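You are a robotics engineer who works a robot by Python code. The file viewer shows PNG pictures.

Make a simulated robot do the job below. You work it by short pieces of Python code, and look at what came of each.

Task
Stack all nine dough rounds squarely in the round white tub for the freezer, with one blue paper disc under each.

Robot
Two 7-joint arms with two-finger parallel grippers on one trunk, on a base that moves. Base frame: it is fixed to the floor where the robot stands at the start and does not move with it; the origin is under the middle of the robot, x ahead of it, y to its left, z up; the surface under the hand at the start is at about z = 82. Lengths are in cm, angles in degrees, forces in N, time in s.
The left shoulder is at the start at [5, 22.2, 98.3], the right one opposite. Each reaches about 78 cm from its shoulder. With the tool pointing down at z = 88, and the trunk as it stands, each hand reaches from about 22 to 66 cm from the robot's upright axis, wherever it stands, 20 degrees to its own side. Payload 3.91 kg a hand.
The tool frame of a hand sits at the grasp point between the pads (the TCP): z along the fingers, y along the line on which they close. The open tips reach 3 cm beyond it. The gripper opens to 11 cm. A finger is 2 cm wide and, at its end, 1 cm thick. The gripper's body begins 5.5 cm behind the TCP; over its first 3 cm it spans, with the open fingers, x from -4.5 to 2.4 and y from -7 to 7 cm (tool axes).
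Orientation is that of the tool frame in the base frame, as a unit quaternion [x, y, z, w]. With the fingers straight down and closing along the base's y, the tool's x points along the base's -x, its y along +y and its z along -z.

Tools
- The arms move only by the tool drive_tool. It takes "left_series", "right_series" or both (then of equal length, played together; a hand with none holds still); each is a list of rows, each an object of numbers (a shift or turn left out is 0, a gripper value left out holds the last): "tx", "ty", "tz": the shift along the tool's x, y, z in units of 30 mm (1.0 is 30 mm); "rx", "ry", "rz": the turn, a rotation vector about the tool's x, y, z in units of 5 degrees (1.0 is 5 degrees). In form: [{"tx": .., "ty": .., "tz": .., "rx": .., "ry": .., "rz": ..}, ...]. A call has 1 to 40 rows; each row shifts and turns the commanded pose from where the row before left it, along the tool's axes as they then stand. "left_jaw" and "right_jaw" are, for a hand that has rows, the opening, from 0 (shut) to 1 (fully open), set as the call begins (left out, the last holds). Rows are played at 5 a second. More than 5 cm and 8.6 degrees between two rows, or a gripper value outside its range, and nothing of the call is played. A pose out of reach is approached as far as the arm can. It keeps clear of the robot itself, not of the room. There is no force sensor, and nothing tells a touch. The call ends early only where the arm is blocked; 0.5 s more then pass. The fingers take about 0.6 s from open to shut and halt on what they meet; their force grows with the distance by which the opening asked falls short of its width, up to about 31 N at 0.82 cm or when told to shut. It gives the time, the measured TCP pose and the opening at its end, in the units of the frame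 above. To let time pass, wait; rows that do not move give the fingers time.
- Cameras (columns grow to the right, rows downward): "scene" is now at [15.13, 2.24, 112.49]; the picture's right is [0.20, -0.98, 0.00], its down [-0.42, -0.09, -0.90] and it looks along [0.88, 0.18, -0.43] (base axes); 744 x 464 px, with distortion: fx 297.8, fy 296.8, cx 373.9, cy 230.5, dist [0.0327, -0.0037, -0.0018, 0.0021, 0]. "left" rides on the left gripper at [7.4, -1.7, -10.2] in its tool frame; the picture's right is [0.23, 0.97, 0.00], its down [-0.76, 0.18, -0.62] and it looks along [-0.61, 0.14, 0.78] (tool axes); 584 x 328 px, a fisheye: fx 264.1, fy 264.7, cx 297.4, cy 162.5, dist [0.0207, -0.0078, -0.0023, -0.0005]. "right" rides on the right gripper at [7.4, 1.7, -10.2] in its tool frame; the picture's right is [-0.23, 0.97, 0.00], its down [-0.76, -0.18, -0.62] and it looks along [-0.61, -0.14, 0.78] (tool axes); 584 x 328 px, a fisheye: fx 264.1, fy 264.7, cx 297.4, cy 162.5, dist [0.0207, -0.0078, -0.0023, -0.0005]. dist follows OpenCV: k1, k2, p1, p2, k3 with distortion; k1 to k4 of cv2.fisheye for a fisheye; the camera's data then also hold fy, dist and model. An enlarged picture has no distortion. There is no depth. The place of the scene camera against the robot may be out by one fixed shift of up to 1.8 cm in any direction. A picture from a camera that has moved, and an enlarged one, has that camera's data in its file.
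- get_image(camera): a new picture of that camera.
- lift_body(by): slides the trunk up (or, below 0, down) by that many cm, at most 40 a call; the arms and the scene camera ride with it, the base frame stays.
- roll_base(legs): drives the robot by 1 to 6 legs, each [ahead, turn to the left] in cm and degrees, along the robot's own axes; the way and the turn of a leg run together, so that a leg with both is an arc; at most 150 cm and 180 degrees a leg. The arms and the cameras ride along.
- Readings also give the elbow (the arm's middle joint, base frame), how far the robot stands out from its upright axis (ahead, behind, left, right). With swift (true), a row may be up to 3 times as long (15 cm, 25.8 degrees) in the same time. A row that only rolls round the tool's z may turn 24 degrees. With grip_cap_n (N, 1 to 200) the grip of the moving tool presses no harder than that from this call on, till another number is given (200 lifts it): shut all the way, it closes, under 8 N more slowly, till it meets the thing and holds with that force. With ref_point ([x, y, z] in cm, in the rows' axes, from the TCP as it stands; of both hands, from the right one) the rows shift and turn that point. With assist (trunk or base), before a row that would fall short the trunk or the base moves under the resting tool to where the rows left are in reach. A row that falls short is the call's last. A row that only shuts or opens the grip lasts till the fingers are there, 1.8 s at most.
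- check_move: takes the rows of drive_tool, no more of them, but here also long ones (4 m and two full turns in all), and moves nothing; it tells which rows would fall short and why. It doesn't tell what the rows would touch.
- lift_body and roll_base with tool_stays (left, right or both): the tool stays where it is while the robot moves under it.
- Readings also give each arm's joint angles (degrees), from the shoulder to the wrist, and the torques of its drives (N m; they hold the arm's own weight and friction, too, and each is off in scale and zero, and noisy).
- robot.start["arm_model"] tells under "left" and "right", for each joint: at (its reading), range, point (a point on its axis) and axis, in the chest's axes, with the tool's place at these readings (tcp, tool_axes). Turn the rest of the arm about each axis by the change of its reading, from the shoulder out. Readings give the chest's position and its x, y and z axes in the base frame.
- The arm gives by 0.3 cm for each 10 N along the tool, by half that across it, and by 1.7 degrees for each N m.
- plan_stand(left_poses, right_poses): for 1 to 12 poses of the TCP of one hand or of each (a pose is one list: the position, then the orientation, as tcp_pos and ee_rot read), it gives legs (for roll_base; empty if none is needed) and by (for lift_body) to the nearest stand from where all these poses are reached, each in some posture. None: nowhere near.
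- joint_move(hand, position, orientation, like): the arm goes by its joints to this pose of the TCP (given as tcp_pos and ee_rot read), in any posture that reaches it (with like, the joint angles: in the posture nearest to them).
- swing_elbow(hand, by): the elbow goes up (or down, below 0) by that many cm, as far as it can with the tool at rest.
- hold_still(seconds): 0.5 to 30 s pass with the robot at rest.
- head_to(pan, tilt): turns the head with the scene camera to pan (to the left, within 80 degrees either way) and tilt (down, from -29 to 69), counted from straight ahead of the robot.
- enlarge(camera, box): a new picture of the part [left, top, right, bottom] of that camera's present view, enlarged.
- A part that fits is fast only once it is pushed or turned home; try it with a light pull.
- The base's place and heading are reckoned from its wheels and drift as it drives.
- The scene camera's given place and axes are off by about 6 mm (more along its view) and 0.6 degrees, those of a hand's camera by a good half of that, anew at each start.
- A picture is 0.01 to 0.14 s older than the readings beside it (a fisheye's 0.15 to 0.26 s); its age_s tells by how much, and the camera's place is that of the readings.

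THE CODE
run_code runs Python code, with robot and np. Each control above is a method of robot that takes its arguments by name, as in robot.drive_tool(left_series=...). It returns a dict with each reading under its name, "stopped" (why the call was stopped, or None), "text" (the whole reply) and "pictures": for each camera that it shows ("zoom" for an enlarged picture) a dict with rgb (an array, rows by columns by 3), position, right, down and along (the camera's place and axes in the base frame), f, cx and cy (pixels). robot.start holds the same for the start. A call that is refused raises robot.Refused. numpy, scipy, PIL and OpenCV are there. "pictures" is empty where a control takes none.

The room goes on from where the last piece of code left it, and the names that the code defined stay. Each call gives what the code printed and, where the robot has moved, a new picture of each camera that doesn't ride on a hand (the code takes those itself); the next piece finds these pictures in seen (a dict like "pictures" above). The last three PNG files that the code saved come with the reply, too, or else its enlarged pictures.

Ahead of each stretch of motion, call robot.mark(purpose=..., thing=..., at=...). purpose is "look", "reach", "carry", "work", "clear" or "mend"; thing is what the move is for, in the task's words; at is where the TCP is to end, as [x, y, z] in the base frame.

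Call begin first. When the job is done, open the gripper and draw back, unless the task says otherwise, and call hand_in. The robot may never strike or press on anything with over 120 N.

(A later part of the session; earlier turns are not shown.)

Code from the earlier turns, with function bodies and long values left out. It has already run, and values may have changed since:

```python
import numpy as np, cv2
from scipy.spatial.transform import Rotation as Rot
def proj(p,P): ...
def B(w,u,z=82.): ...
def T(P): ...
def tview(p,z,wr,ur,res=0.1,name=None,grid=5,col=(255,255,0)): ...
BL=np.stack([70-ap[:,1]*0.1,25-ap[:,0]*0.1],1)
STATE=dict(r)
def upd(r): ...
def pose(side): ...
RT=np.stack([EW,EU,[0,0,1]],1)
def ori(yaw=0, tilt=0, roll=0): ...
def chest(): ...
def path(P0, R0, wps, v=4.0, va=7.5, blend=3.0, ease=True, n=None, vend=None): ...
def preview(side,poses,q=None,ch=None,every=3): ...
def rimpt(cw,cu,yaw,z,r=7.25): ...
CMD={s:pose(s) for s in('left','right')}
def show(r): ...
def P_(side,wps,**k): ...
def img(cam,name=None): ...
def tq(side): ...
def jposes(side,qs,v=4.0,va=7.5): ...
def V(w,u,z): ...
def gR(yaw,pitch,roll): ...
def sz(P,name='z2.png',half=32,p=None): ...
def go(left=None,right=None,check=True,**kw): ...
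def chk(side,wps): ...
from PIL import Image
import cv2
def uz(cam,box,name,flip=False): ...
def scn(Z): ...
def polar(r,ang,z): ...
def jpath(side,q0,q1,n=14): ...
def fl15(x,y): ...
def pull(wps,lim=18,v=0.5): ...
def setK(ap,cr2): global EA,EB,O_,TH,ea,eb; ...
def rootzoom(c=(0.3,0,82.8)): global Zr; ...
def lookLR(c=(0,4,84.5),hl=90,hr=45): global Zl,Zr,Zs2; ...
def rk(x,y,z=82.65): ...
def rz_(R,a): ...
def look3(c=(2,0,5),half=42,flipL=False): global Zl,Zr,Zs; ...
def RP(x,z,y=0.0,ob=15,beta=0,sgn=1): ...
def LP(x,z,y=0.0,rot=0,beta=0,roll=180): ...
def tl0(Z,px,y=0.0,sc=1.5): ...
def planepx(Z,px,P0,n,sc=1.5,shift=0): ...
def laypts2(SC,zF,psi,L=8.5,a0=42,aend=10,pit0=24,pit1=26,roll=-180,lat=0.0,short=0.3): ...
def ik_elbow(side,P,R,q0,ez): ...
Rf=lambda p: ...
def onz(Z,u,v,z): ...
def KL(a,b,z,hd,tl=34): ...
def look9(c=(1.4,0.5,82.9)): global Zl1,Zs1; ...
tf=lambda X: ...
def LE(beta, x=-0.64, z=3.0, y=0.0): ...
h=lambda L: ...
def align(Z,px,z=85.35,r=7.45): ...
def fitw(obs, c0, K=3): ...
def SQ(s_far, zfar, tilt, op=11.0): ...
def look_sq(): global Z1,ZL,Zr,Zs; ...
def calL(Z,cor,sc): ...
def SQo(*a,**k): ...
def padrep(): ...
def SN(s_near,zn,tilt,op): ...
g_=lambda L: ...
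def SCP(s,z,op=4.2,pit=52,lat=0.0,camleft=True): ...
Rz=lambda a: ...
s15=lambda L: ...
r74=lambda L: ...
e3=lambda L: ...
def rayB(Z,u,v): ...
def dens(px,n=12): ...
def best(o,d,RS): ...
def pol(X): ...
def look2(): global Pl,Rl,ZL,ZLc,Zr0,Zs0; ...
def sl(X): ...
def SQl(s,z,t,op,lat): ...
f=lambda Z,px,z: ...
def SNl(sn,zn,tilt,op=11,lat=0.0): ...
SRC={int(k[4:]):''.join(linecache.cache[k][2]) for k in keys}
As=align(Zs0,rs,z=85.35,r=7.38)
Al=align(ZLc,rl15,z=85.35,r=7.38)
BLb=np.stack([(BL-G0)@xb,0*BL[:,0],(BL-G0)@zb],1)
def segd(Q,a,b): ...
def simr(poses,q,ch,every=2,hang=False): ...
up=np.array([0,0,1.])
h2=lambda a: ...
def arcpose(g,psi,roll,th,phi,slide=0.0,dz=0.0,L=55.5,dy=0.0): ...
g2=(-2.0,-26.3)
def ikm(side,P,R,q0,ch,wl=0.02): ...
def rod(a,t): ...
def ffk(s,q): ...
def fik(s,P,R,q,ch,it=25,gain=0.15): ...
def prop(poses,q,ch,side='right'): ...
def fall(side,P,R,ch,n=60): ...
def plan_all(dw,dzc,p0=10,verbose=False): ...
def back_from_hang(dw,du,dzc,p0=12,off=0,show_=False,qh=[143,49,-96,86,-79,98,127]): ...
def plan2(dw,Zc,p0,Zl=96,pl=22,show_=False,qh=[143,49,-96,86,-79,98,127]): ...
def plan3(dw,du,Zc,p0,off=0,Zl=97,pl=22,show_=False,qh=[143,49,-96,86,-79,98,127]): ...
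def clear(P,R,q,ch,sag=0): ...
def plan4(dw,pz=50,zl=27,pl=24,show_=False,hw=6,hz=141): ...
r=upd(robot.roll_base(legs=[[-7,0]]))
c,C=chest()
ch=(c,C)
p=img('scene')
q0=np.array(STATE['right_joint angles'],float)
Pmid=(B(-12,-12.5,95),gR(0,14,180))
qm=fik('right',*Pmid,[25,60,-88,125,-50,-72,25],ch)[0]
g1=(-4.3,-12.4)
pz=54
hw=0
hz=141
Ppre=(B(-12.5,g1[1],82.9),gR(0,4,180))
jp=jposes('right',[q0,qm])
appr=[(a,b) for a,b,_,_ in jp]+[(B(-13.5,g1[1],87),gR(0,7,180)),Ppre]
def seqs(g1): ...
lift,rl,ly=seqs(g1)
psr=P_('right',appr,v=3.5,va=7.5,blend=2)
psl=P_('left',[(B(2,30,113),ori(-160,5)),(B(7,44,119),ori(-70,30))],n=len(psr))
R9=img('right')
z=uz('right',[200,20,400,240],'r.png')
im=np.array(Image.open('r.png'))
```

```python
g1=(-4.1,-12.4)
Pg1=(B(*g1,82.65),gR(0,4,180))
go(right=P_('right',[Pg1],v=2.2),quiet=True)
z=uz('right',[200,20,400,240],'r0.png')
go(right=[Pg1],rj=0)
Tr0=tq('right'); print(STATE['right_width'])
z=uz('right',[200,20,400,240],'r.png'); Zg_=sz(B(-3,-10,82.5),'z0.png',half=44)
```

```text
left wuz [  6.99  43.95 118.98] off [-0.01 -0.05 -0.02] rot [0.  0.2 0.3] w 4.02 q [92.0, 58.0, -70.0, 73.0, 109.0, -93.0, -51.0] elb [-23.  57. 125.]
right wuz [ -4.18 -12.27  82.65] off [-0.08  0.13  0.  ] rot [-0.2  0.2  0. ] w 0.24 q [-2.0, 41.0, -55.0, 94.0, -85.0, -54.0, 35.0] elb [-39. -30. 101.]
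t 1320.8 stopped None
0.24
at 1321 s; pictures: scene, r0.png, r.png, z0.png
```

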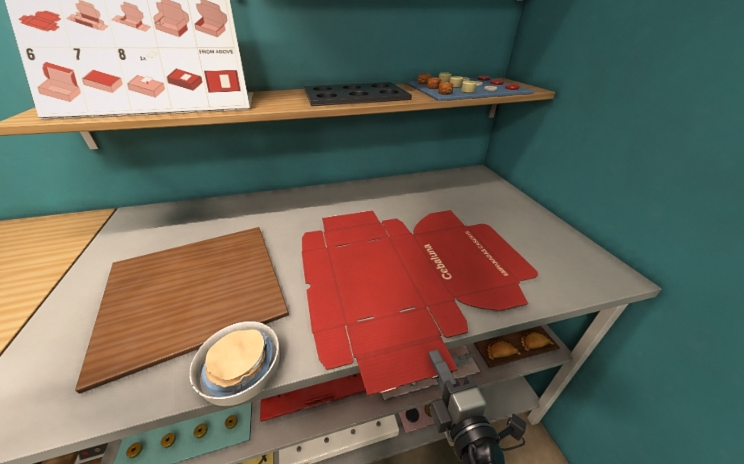

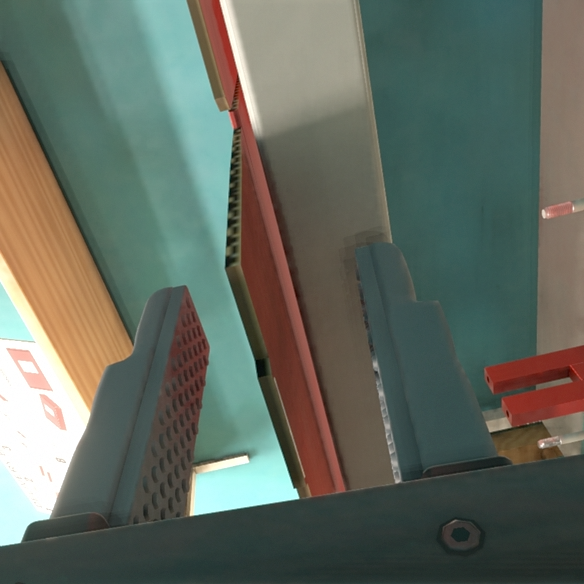

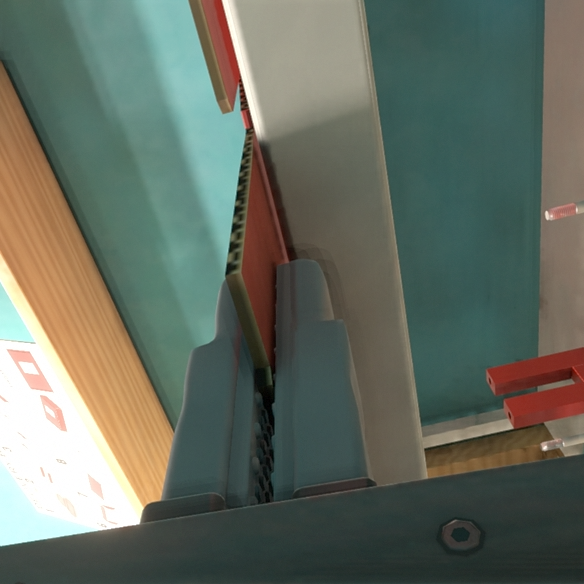

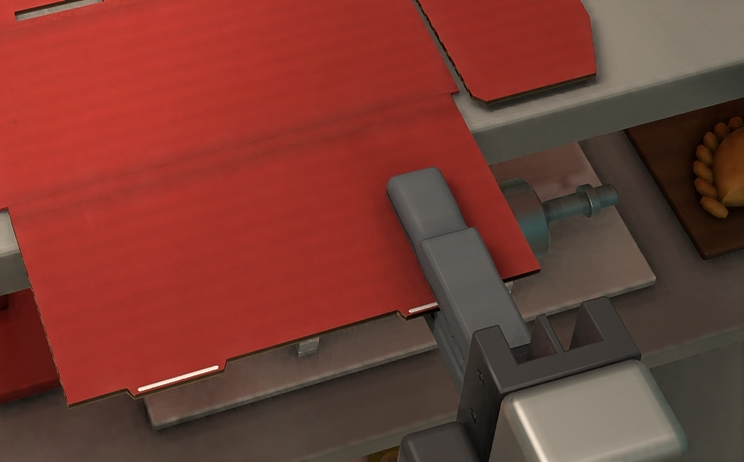

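```python
lift,rl,ly=seqs(g1)
robot.mark(purpose='carry',thing='red box blank',at=lift[-1][0].tolist())
ps=P_('right',lift[1:],v=2.8,va=5); print(len(ps))
go(right=ps)
print(chk('right',rl+ly)[:300])
L=img('left','l1.png'); R9=img('right','r1.png')
```

```text
24
left wuz [  6.99  43.94 118.99] off [-0.01 -0.06 -0.01] rot [0.  0.2 0.3] w 4.02 q [92.0, 58.0, -69.0, 73.0, 109.0, -94.0, -51.0] elb [-23.  57. 125.]
right wuz [  3.07 -15.91 141.  ] off [0.07 0.09 0.  ] rot [ 0.   0.1 -0. ] w 0.22 q [125.0, 47.0, -73.0, 86.0, 88.0, -106.0, -50.0] elb [-21. -32. 137.]
t 1326.0 stopped None
every row is in reach
at 1326 s; pictures: scene, l1.png, r1.png
```

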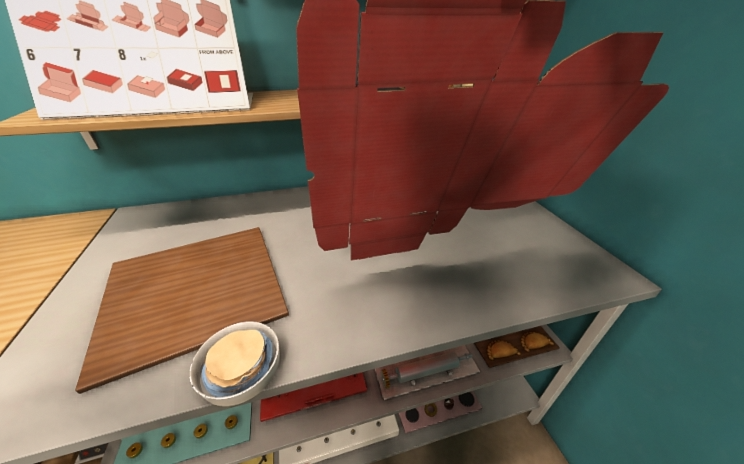

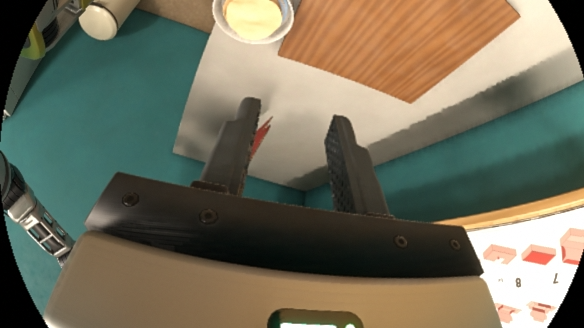

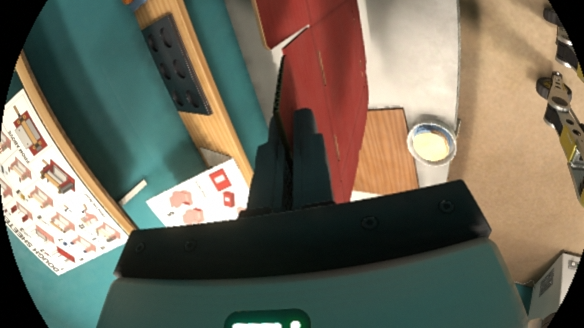

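```python
p=seen['scene']
def on_u(p,px,u):
    o,d=rayB(p,*px); return o+d*(u-o[1])/d[1]
for px,u in (((352,260),-1.8),((420,250),-18.6),((318,245),6.5),((302,92),6.3),((668,87),-50.5),((662,33),-43)):
    print(px,on_u(p,px,u).round(1))
P,R=pose('right')
for sag in (10,20,30):
    zt=R[:,2]; axx=np.cross(zt,-up); axx/=np.linalg.norm(axx); Rh=Rot.from_rotvec(axx*np.radians(sag)).as_matrix()
    Q=P+6*zt+((BLb-[0,0,6])@R.T)@Rh.T; print(sag,proj(p,Q[[3,4,0,14,15]]).round(0).tolist(),T(Q[3]).round(1))
```

```text
(352, 260) [24.8 -1.8 86.4]
(420, 250) [ 21.9 -18.6  88.3]
(318, 245) [  7.3   6.5 106.6]
(302, 92) [ -2.1   6.3 130.5]
(668, 87) [  7.9 -50.5 125.7]
(662, 33) [  7.2 -43.  132.9]
10 [[354.0, 235.0], [416.0, 225.0], [327.0, 226.0], [568.0, 163.0], [662.0, 71.0]] [28.6 -3.3 91. ]
20 [[362.0, 266.0], [427.0, 254.0], [333.0, 255.0], [583.0, 181.0], [670.0, 76.0]] [20.5 -3.3 87.9]
30 [[371.0, 298.0], [441.0, 283.0], [340.0, 284.0], [602.0, 197.0], [680.0, 81.0]] [11.9 -3.3 86.2]
at 1326 s; pictures: none, as the robot has not moved
```

```python
robot.mark(purpose='carry',thing='red box blank',at=rl[-1][0].tolist())
ps=P_('right',rl,v=3,va=7); print(len(ps))
go(right=ps)
print(chk('right',ly)[:300])
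R9=img('right','r1.png')
```

```text
27
left wuz [  6.99  43.95 118.99] off [-0.01 -0.05 -0.01] rot [0.  0.2 0.3] w 4.02 q [92.0, 58.0, -69.0, 73.0, 109.0, -94.0, -51.0] elb [-23.  57. 125.]
right wuz [  3.05 -23.96 140.94] off [ 0.05  0.04 -0.06] rot [-0.1 -0.2 -0.1] w 0.22 q [135.0, 57.0, -88.0, 80.0, 97.0, -98.0, 108.0] elb [-27. -35. 136.]
t 1331.8 stopped None
every row is in reach
at 1332 s; pictures: scene, r1.png
```

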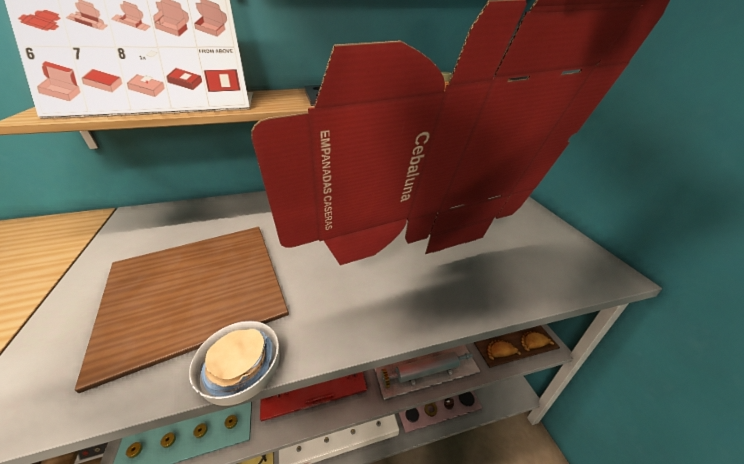

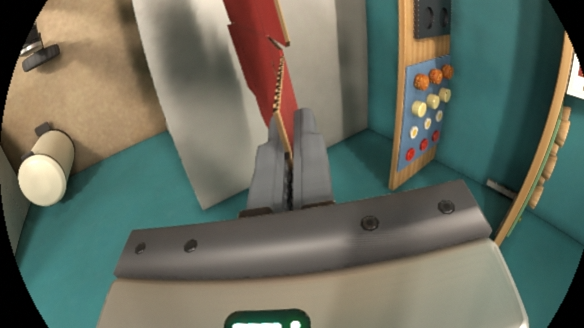

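```python
p=seen['scene']; P,R=pose('right')
im=p['rgb'].copy()
for sag,col in ((17,(0,255,0)),):
    zt=R[:,2]; axx=np.cross(zt,-up); axx/=np.linalg.norm(axx); Rh=Rot.from_rotvec(axx*np.radians(sag)).as_matrix()
    Q=P+6*zt+((BLb-[0,0,6])@R.T)@Rh.T; pts=proj(p,Q); cv2.polylines(im,[pts.astype(np.int32)],True,col,1)
Image.fromarray(im).resize((1116,696),Image.BICUBIC).save('z0.png')
z=uz('right',[200,20,400,240],'r.png')
```

```text
at 1332 s; pictures: z0.png, r.png
```

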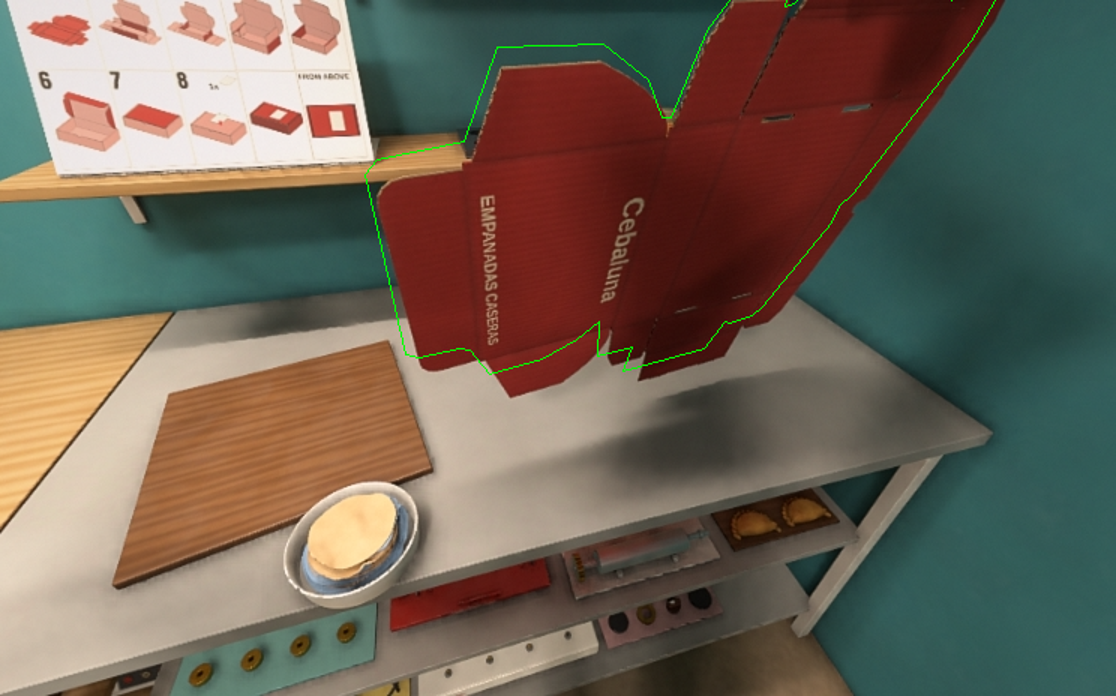

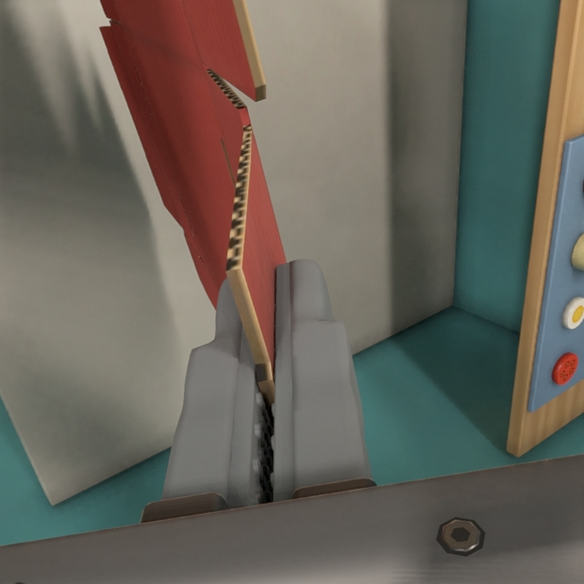

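```python
ly=[(B(10,-24.5,138),gR(9,46,0)),(B(12,-24.3,130),gR(9,42,0)),(B(6,-25.2,120),gR(9,35,0)),(B(*g2,111.4),gR(9,24,0))]
robot.mark(purpose='carry',thing='red box blank',at=B(*g2,84.4).tolist())
ps=P_('right',ly,v=2.3,va=4); print(len(ps))
go(right=ps)
L=img('left','l1.png')
```

```text
19
left wuz [  6.98  43.95 118.97] off [-0.02 -0.05 -0.03] rot [0.  0.2 0.3] w 4.02 q [92.0, 58.0, -69.0, 73.0, 109.0, -94.0, -51.0] elb [-23.  57. 125.]
right wuz [ -2.02 -26.31 111.38] off [-0.02 -0.01 -0.02] rot [ 0.1 -0.3 -0.1] w 0.22 q [103.0, 106.0, -112.0, 133.0, 40.0, -28.0, 136.0] elb [-45. -41. 122.]
t 1336.1 stopped None
at 1336 s; pictures: scene, l1.png
```

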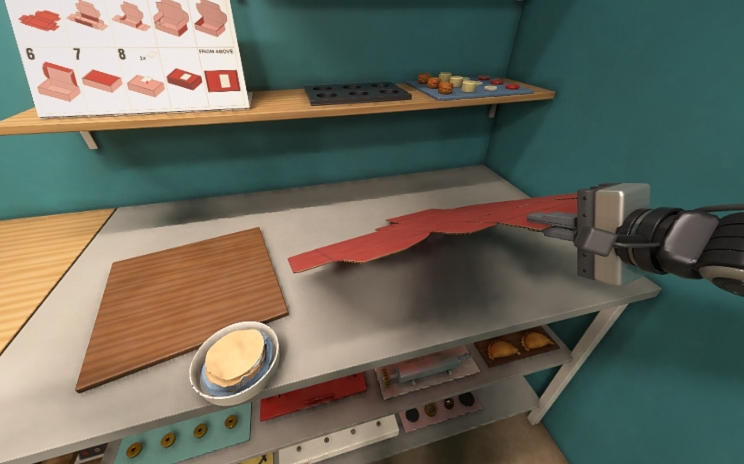

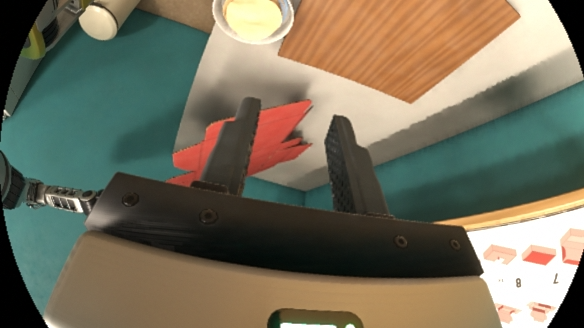

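```python
r=upd(robot.lift_body(by=-26.4)); print(r['stopped'])
for s in CMD: CMD[s]=pose(s)
show(r)
p=img('scene'); im=tview(p,82.3,(-15,60),(-65,35),res=0.1,name=None,grid=5)
pts=np.stack([(35-BL[:,1])/0.1,(60-BL[:,0])/0.1],1).astype(np.int32); cv2.polylines(im,[pts],True,(0,255,0),1); Image.fromarray(im).save('t.png')
R9=img('right','r1.png')
```

```text
None
left wuz [ 6.98 43.98 92.55] off [0. 0. 0.] rot [0. 0. 0.] w 4.02 q [92.0, 58.0, -70.0, 73.0, 109.0, -93.0, -51.0] elb [-23.  57.  99.]
right wuz [ -1.97 -26.19  84.9 ] off [0. 0. 0.] rot [0. 0. 0.] w 0.22 q [103.0, 106.0, -112.0, 133.0, 39.0, -27.0, 136.0] elb [-46. -41.  95.]
t 1340.0 stopped None
at 1340 s; pictures: scene, t.png, r1.png
```

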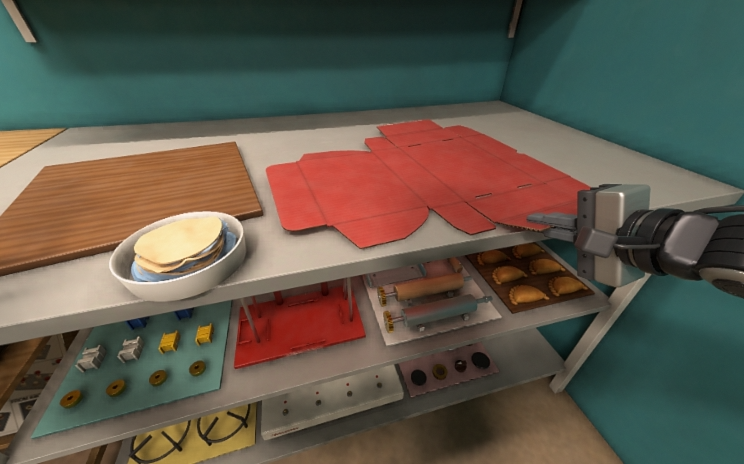

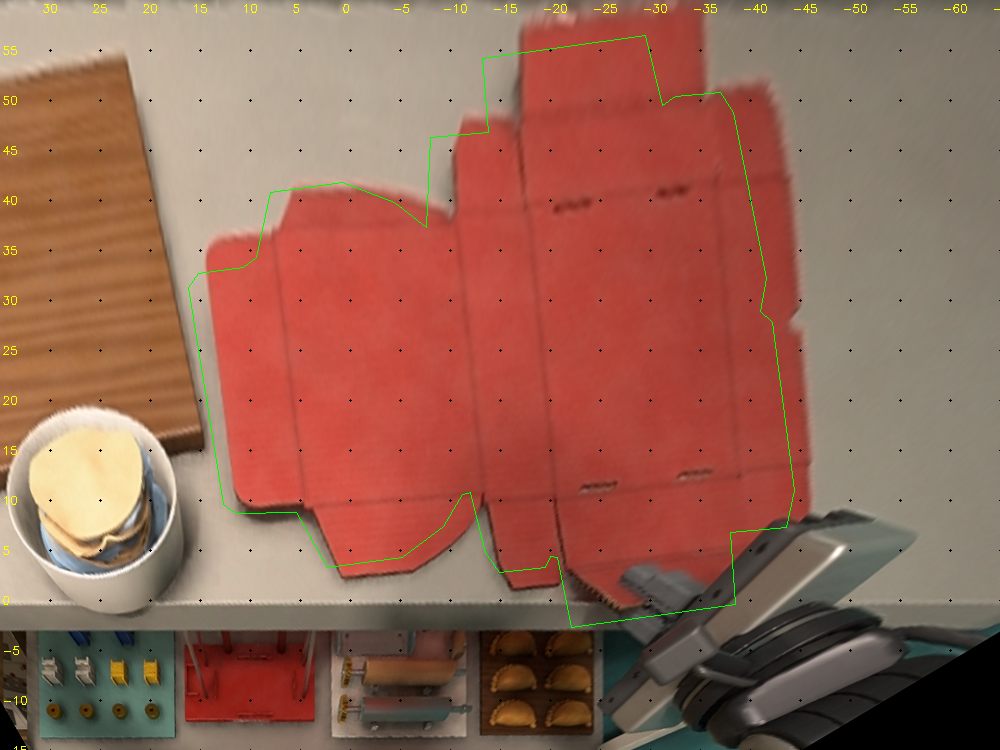

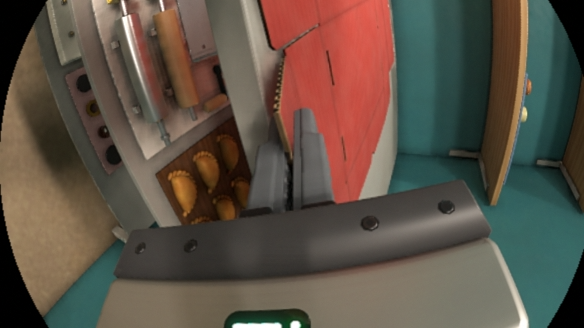

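```python
P0,R0=CMD['right']
tg=(P0+V(0.3,0.5,0.1),Rz(3.2)@R0)
go(right=P_('right',[tg],v=0.5,va=0.8))
p=img('scene'); im=tview(p,82.3,(-15,60),(-65,35),res=0.1,name=None,grid=5)
cv2.polylines(im,[pts],True,(0,255,0),1); Image.fromarray(im).save('t.png')
z=uz('right',[200,20,400,240],'r.png')
```

```text
left wuz [ 6.98 43.98 92.52] off [ 0.    0.   -0.03] rot [-0.   0.2  0. ] w 4.02 q [92.0, 58.0, -70.0, 73.0, 109.0, -93.0, -51.0] elb [-23.  57.  99.]
right wuz [ -1.74 -25.9   85.04] off [-0.06 -0.22  0.04] rot [ 0.5 -0.   0.2] w 0.22 q [101.0, 105.0, -109.0, 132.0, 45.0, -24.0, 130.0] elb [-45. -41.  96.]
t 1341.4 stopped None
at 1341 s; pictures: scene, t.png, r.png
```

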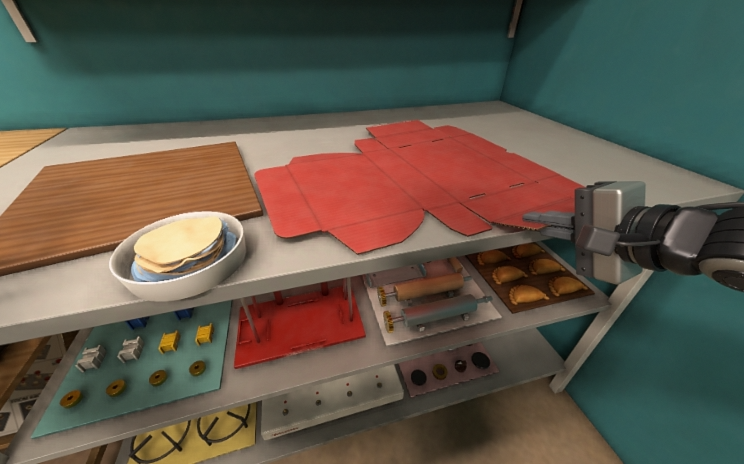

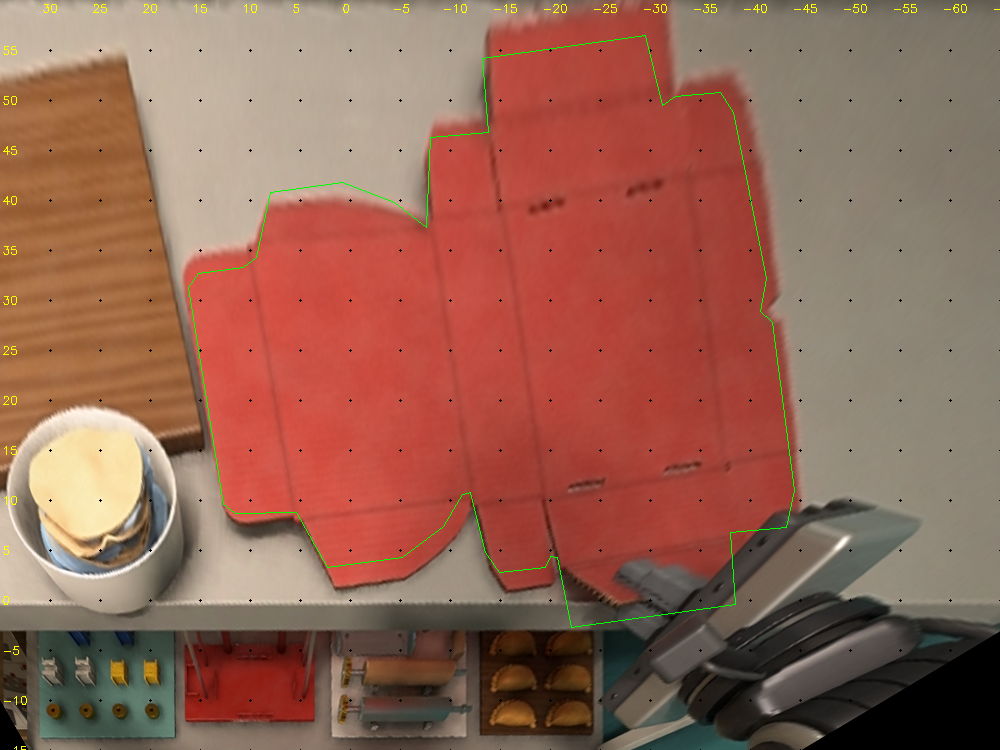

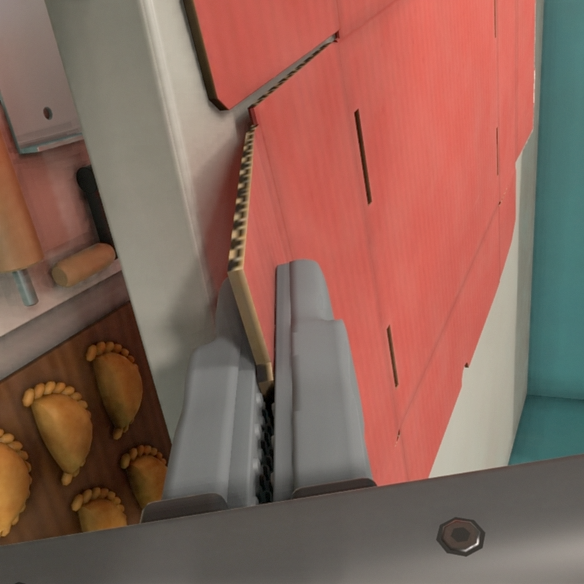

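```python
for px in [(358,595),(330,550),(316,490),(325,430),(355,360),(400,310),(470,280),(520,274),(570,261),(640,272),(700,303),(745,360),(760,430),(765,490),(758,550)]:
    print(px,[[float(x) for x in pol(onz(Al,*r74([px])[0],z))[:2]] for z in (82.5,83.5,84.5)])
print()
for px in [(360,266),(320,310),(300,380),(308,460),(335,525),(400,570),(500,605),(700,612),(800,575),(835,535),(880,485),(912,410),(908,335)]:
    print(px,[[float(x) for x in pol(onz(As,*s15([px])[0],z))[:2]] for z in (82.5,83.5,84.5)])
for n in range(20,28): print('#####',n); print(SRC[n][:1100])
```

```text
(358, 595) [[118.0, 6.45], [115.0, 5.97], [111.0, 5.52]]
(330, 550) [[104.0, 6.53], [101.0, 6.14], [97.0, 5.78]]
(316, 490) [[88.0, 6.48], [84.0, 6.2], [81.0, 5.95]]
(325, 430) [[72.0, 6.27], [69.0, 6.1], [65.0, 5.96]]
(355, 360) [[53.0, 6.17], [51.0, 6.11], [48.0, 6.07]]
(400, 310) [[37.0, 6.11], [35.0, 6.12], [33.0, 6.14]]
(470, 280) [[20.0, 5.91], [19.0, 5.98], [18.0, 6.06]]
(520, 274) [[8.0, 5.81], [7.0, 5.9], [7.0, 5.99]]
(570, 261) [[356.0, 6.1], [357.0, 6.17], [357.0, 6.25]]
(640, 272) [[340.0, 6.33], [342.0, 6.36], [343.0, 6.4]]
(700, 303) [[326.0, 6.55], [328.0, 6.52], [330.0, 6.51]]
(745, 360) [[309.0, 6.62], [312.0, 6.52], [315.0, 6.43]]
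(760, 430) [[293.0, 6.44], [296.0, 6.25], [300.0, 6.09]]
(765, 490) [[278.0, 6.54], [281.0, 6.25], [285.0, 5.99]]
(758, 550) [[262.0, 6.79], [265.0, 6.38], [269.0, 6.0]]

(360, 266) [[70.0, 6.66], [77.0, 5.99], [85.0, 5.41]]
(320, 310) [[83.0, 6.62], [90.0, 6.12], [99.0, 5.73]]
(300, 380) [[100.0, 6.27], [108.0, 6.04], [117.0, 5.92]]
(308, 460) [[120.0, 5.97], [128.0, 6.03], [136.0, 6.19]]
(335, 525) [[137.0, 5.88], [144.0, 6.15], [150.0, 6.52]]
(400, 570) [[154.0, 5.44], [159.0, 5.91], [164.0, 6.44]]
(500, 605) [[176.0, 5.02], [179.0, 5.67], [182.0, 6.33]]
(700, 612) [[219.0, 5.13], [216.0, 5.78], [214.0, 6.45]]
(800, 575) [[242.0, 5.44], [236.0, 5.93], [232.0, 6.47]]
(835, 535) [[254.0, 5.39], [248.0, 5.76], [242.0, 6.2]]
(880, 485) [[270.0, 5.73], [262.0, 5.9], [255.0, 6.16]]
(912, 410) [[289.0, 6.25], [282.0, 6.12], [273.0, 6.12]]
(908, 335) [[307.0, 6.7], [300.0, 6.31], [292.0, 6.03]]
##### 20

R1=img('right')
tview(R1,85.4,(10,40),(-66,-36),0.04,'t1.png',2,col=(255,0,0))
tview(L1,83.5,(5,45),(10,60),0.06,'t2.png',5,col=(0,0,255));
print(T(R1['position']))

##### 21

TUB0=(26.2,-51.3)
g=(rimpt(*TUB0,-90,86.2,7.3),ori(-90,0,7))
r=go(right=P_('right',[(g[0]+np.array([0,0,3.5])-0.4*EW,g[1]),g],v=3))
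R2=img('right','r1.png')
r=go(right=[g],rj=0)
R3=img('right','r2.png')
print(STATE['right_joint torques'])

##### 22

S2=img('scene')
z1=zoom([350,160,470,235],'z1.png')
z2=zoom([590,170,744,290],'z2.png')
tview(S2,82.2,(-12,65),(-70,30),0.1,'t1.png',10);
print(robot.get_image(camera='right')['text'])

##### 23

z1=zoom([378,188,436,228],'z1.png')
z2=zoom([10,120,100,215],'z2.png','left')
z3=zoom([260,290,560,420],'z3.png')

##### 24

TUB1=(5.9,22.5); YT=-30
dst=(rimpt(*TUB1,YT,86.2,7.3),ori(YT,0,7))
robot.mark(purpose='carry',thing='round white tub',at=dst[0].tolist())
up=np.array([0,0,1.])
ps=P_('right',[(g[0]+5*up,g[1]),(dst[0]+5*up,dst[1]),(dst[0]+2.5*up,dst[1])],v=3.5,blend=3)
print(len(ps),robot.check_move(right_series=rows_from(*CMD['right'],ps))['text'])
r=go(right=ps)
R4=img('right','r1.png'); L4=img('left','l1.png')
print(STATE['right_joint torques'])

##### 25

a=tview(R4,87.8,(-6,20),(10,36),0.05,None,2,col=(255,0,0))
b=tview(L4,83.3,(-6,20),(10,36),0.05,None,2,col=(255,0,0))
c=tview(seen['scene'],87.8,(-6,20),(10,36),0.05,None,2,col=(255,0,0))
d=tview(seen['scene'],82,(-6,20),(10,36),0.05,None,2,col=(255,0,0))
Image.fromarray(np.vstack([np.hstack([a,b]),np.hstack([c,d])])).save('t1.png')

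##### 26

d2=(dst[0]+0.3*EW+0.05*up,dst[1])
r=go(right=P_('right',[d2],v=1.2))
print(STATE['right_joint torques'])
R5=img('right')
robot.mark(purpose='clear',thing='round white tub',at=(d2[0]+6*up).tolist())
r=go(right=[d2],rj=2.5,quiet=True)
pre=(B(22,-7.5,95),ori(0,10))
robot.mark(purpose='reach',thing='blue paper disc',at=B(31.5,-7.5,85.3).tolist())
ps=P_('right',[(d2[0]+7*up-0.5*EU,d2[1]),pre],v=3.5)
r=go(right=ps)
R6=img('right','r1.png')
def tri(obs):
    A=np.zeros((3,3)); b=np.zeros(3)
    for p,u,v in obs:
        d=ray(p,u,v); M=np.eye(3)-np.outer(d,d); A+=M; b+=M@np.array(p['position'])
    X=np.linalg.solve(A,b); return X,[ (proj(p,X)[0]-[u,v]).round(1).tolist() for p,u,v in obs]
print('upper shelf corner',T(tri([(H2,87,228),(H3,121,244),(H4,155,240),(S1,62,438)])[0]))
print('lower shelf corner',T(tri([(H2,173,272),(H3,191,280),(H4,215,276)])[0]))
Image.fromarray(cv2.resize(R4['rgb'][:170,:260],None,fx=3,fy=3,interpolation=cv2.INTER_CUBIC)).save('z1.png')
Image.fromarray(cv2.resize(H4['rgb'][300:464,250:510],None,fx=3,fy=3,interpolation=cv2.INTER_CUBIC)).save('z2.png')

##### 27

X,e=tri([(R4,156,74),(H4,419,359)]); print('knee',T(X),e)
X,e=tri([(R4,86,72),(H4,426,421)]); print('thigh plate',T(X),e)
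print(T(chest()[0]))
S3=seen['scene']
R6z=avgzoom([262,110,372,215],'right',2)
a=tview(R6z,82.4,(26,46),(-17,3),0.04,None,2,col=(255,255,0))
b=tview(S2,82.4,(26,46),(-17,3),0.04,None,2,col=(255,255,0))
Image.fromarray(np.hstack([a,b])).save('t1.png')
at 1341 s; pictures: none, as the robot has not moved
```

```python
P0,R0=CMD['right']; bk=V(*(-h2(12)),0)
w1=(P0+1.8*bk,R0)
wps=[(P0+2.8*bk-1.6*up,R0),(P0+8.0*bk-1.2*up,R0),(P0+9.0*bk+4*up,gR(15,35,0)),(B(-8,-15,97),ori(-62,15))]
print(chk('right',[w1]+wps)[:300]); q=preview('right',path(*w1,wps,v=3),every=3)
robot.mark(purpose='clear',thing='red box blank',at=wps[-1][0].tolist())
go(right=P_('right',[w1],v=1.0),rj=1.0,quiet=True)
ps=P_('right',wps,v=2.6,va=7,blend=1.0); print(len(ps))
go(right=ps,rj=3.4)
p=img('scene'); im=tview(p,82.3,(-15,60),(-65,35),res=0.1,name=None,grid=5)
cv2.polylines(im,[pts],True,(0,255,0),1); Image.fromarray(im).save('t.png')
```

```text
every row is in reach
0 [ -3.9 -26.2  84.3] [  99.  110. -110.  134.   44.  -22.  128.] 0.0 elbow [-47. -40.  95.]
3 [ -9.8 -27.4  85.7] [ 79. 123. -91. 140.  73. -18. 104.] 0.0 elbow [-54. -38. 100.]
6 [ -9.9 -24.8  90.8] [ 79. 112. -63. 139.  91. -57. 105.] 0.0 elbow [-48. -40. 100.]
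9 [ -9.  -20.   93.8] [  87.   80.  -53.  132.   92. -101.  118.] 0.0 elbow [-32. -41.  98.]
12 [ -8.1 -15.5  96.7] [ 115.   58.  -83.  118.  103. -115.  124.] 0.0 elbow [-23. -36. 105.]
13 [ -8. -15.  97.] [ 119.   55.  -87.  116.  104. -115.  123.] 0.0 elbow [-23. -35. 106.]
15
left wuz [ 7.08 43.83 92.51] off [ 0.1  -0.15 -0.04] rot [-0.   0.2  0. ] w 4.02 q [93.0, 58.0, -71.0, 73.0, 110.0, -93.0, -51.0] elb [-23.  57.  99.]
right wuz [ -8.01 -15.02  97.13] off [-0.01 -0.02  0.13] rot [-0.2  0.2  0. ] w 3.36 q [119.0, 56.0, -87.0, 116.0, 105.0, -115.0, 123.0] elb [-23. -35. 107.]
t 1347.0 stopped None
at 1347 s; pictures: scene, t.png
```

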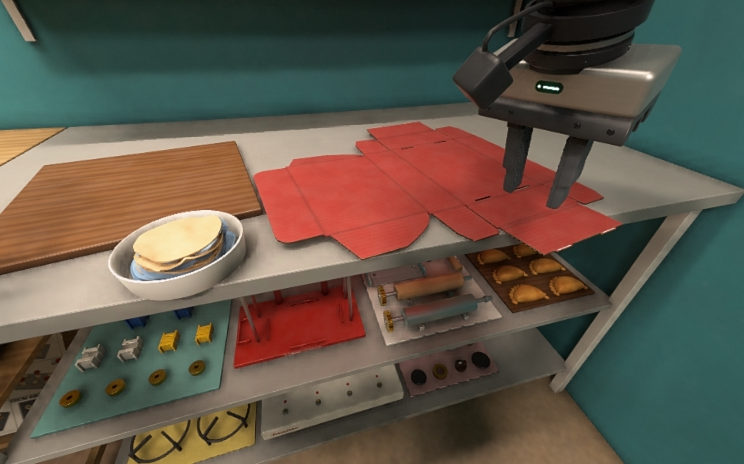

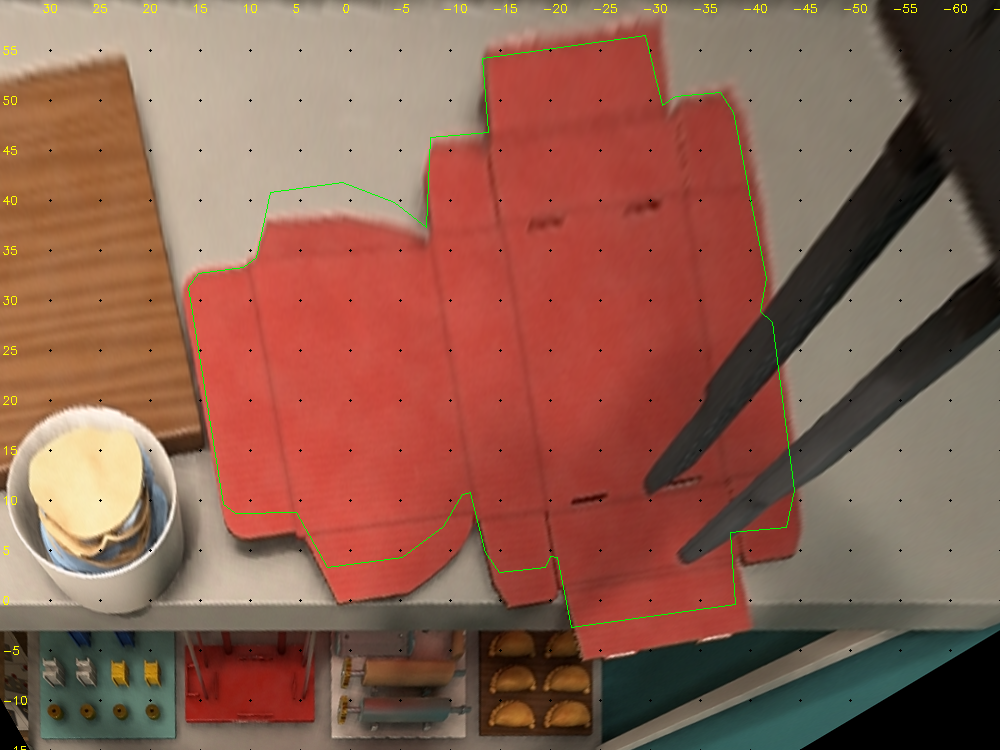

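```python
c,C=chest(); print(T(c),STATE['robot x, y, heading'],STATE['stands out'])
TCn=np.array([5.65,23.25]); TUBF=np.array([26.0,-52.0])
def tubpose(cen,yaw,z=86.4,r=7.25,tilt=7): return (rimpt(cen[0],cen[1],yaw,z,r),ori(yaw,0,tilt))
def tubway(y0,y1,zc=5.0,n=8):
    out=[]
    for s_ in np.linspace(0,1,n):
        cen=TCn+(TUBF-TCn)*s_; out.append(tubpose(cen,y0+(y1-y0)*s_,86.4+zc))
    return out
for bw,bu,zc in ((-26.5,3.5,105),(-26.5,0,105),(-26.5,0,101)):
    ch=(B(bw,bu,zc),C)
    for y0 in (-30,-50,-70):
        Pr,Rr=CMD['right']; Pr=Pr+ch[0]-c
        pth=path(Pr,Rr,[tubpose(TCn,y0,92),tubpose(TCn,y0)],v=3,ease=False)
        o,mx,j=prop(pth,STATE['right_joint angles'],ch)
        pth=path(*tubpose(TCn,y0),tubway(y0,y0-60)+[tubpose(TUBF,y0-60)],v=3,ease=False)
        o2,mx2,j2=prop(pth,o[-1,:7],ch)
        print(bw,bu,zc,y0,round(mx,1),o[-1].round(0).astype(int).tolist(),round(mx2,1),o2[-1].round(0).astype(int).tolist(),'j6',o2[:,5].min().round(0),'j4',o2[:,3].min().round(0),'j7',o2[:,6].max().round(0))
```

```text
[-44.67  10.59  97.27] [-4.79, 9.86, 13.3] [57.1, 29.3, 52.9, 51.8]
-26.5 3.5 105 -30 0.0 [104, -8, -100, 101, 97, -71, 138, 0, 112] 0.0 [105, 76, -110, 70, 96, -80, 84, 0, 107] j6 -89.0 j4 70.0 j7 142.0
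-26.5 3.5 105 -50 0.0 [112, -14, -103, 100, 102, -66, 161, 0, 115] 0.0 [116, 74, -125, 76, 97, -77, 110, 0, 108] j6 -86.0 j4 76.0 j7 164.0
-26.5 3.5 105 -70 2.2 [131, -23, -113, 95, 124, -52, 172, 2, 122] 0.3 [116, 70, -125, 77, 96, -77, 135, 0, 109] j6 -84.0 j4 77.0 j7 172.0
-26.5 0 105 -30 0.0 [104, -14, -99, 93, 98, -72, 136, 0, 111] 0.0 [106, 76, -109, 78, 94, -80, 91, 0, 107] j6 -89.0 j4 78.0 j7 144.0
-26.5 0 105 -50 0.0 [108, -20, -101, 91, 100, -71, 159, 0, 113] 0.0 [117, 74, -125, 83, 95, -77, 117, 0, 109] j6 -85.0 j4 83.0 j7 166.0
-26.5 0 105 -70 4.7 [122, -23, -108, 86, 117, -61, 172, 5, 119] 3.4 [117, 69, -126, 83, 95, -76, 142, 0, 109] j6 -83.0 j4 83.0 j7 172.0
-26.5 0 101 -30 0.0 [109, -13, -96, 92, 104, -74, 135, 0, 110] 0.0 [111, 76, -109, 77, 94, -86, 91, 0, 104] j6 -94.0 j4 76.0 j7 141.0
-26.5 0 101 -50 0.0 [115, -19, -99, 90, 108, -71, 157, 0, 112] 0.0 [123, 73, -125, 82, 96, -82, 117, 0, 106] j6 -90.0 j4 81.0 j7 162.0
-26.5 0 101 -70 2.9 [125, -23, -103, 85, 119, -66, 172, 3, 116] 1.6 [123, 69, -126, 83, 97, -82, 141, 0, 107] j6 -88.0 j4 82.0 j7 172.0
at 1347 s; pictures: none, as the robot has not moved
```

```python
for bw,bu,zc in ((-29,10.7,105),(-29,10.7,102),(-27,10.7,103)):
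    ch=(B(bw,bu,zc),C)
    for y0 in (-30,-42):
        Pr,Rr=CMD['right']; Pr=Pr+ch[0]-c
        pth=path(Pr,Rr,[tubpose(TCn,y0,92),tubpose(TCn,y0)],v=3,ease=False)
        o,mx,j=prop(pth,STATE['right_joint angles'],ch)
        pth=path(*tubpose(TCn,y0),tubway(y0,y0-60)+[tubpose(TUBF,y0-60)],v=3,ease=False)
        o2,mx2,j2=prop(pth,o[-1,:7],ch)
        print(bw,bu,zc,y0,round(mx,1),o[-1].round(0).astype(int).tolist(),round(mx2,1),o2[-1].round(0).astype(int).tolist(),'j6',o2[:,5].min().round(0),'j4',o2[:,3].min().round(0),'j7',o2[:,6].max().round(0))
```

```text
-29 10.7 105 -30 0.0 [103, 7, -100, 112, 94, -72, 134, 0, 111] 0.0 [97, 62, -105, 35, 103, -81, 62, 0, 106] j6 -89.0 j4 34.0 j7 133.0
-29 10.7 105 -42 0.0 [105, 4, -101, 112, 94, -71, 150, 0, 112] 0.0 [100, 65, -110, 44, 102, -79, 80, 0, 107] j6 -88.0 j4 43.0 j7 149.0
-29 10.7 102 -30 0.0 [107, 8, -98, 111, 99, -74, 133, 0, 110] 0.0 [101, 62, -105, 34, 101, -85, 62, 0, 104] j6 -94.0 j4 32.0 j7 132.0
-29 10.7 102 -42 0.0 [109, 4, -99, 112, 99, -73, 148, 0, 111] 0.0 [104, 65, -108, 43, 99, -83, 80, 0, 105] j6 -93.0 j4 42.0 j7 147.0
-27 10.7 103 -30 0.0 [107, 7, -99, 115, 97, -72, 138, 0, 111] 0.0 [102, 68, -106, 44, 99, -83, 66, 0, 105] j6 -93.0 j4 43.0 j7 136.0
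-27 10.7 103 -42 0.0 [110, 3, -100, 115, 98, -71, 153, 0, 113] 0.0 [107, 70, -112, 52, 99, -82, 83, 0, 106] j6 -93.0 j4 51.0 j7 151.0
at 1347 s; pictures: none, as the robot has not moved
```

```python
Y0=-42
robot.mark(purpose='reach',thing='round white tub',at=tubpose(TCn,Y0)[0].tolist())
r=upd(robot.lift_body(by=6)); print(r['stopped'])
r=upd(robot.roll_base(legs=[[17,0]])); print(r['stopped'],r['robot x, y, heading'])
r=upd(robot.head_to(pan=12,tilt=45))
for s in CMD: CMD[s]=pose(s)
show(r); c,C=chest(); print(T(c))
p=img('scene'); Zs0=sz(B(5.6,23.2,85),'z0.png',half=55,p=p)
L=img('left','l1.png'); R9=img('right','r1.png')
```

```text
None
None [10.94, 13.22, 13.4]
left wuz [23.32 44.22 98.42] off [0. 0. 0.] rot [0. 0. 0.] w 4.02 q [93.0, 58.0, -70.0, 73.0, 109.0, -94.0, -51.0] elb [ -7.  57. 105.]
right wuz [  8.52 -14.95 102.99] off [0. 0. 0.] rot [0. 0. 0.] w 3.36 q [120.0, 56.0, -87.0, 116.0, 105.0, -115.0, 123.0] elb [ -7. -35. 112.]
t 1351.3 stopped None
[-28.24  10.64 103.14]
at 1351 s; pictures: scene, z0.png, l1.png, r1.png
```

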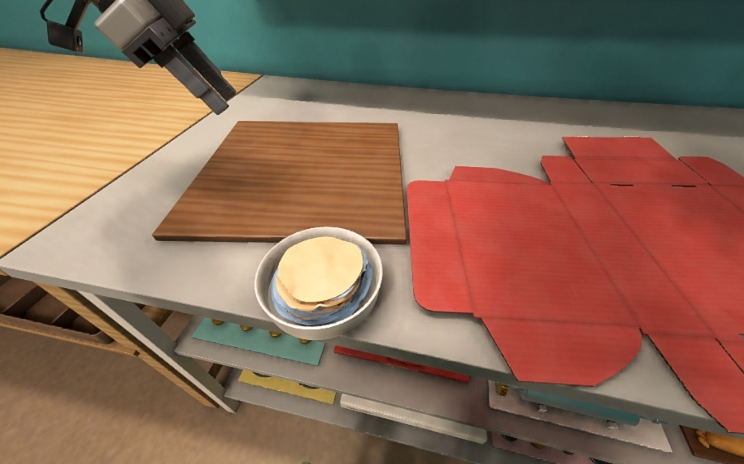

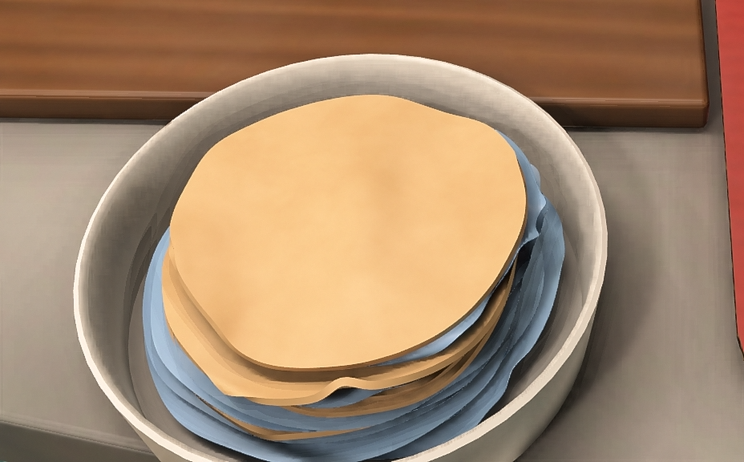

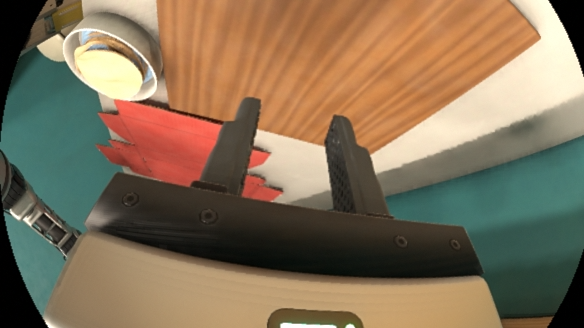

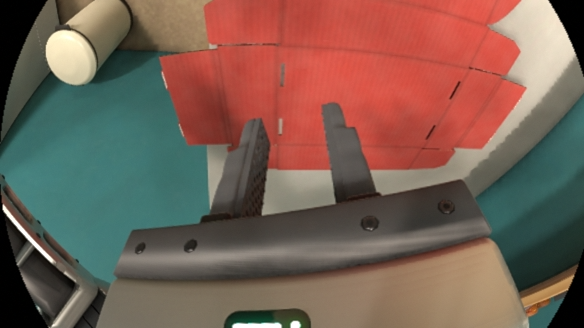

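```python
def pinch(cen,yaw,op,gap,back=0.0,z=86.2,tilt=7,r=7.33):
    P,R=tubpose(cen,yaw,z,r,tilt)
    return (P-R[:,1]*max(op/2-0.14-gap,0)-R[:,2]*back,R)
pre=pinch(TCn,Y0,1.5,0.15,back=3.8); print(T(pre[0]),T(pre[0]+3*pre[1][:,2]),RT.T@pre[1][:,1],RT.T@pre[1][:,2])
ps=P_('right',[(pre[0]+V(0,-3,4),pre[1]),pre],v=3.5,blend=2); print(len(ps))
go(right=ps,rj=1.5)
p=img('scene'); Zs0=sz(B(4.5,22.2,85),'z0.png',half=60,p=p)
pR=img('right'); u,v=proj(pR,B(3.5,21,85.4))[0]; Zr0=uz('right',[u-120,v-120,u+120,v+120],'r.png'); Image.open('r.png').resize((1022,1022),Image.BICUBIC).save('r.png')
```

```text
[ 0.13 17.12 89.92] [ 0.37 17.39 86.94] [0.66 0.74 0.12] [ 0.08  0.09 -0.99]
12
left wuz [23.31 44.21 98.43] off [-0.   -0.01  0.01] rot [0. 0. 0.] w 4.02 q [93.0, 58.0, -70.0, 73.0, 109.0, -94.0, -51.0] elb [ -6.  57. 105.]
right wuz [-0.07 17.27 89.94] off [-0.2   0.15  0.02] rot [ 0.2 -0.2 -0. ] w 1.48 q [111.0, 6.0, -95.0, 114.0, 102.0, -76.0, 150.0] elb [  5. -12. 114.]
t 1354.8 stopped None
at 1355 s; pictures: scene, z0.png, r.png
```

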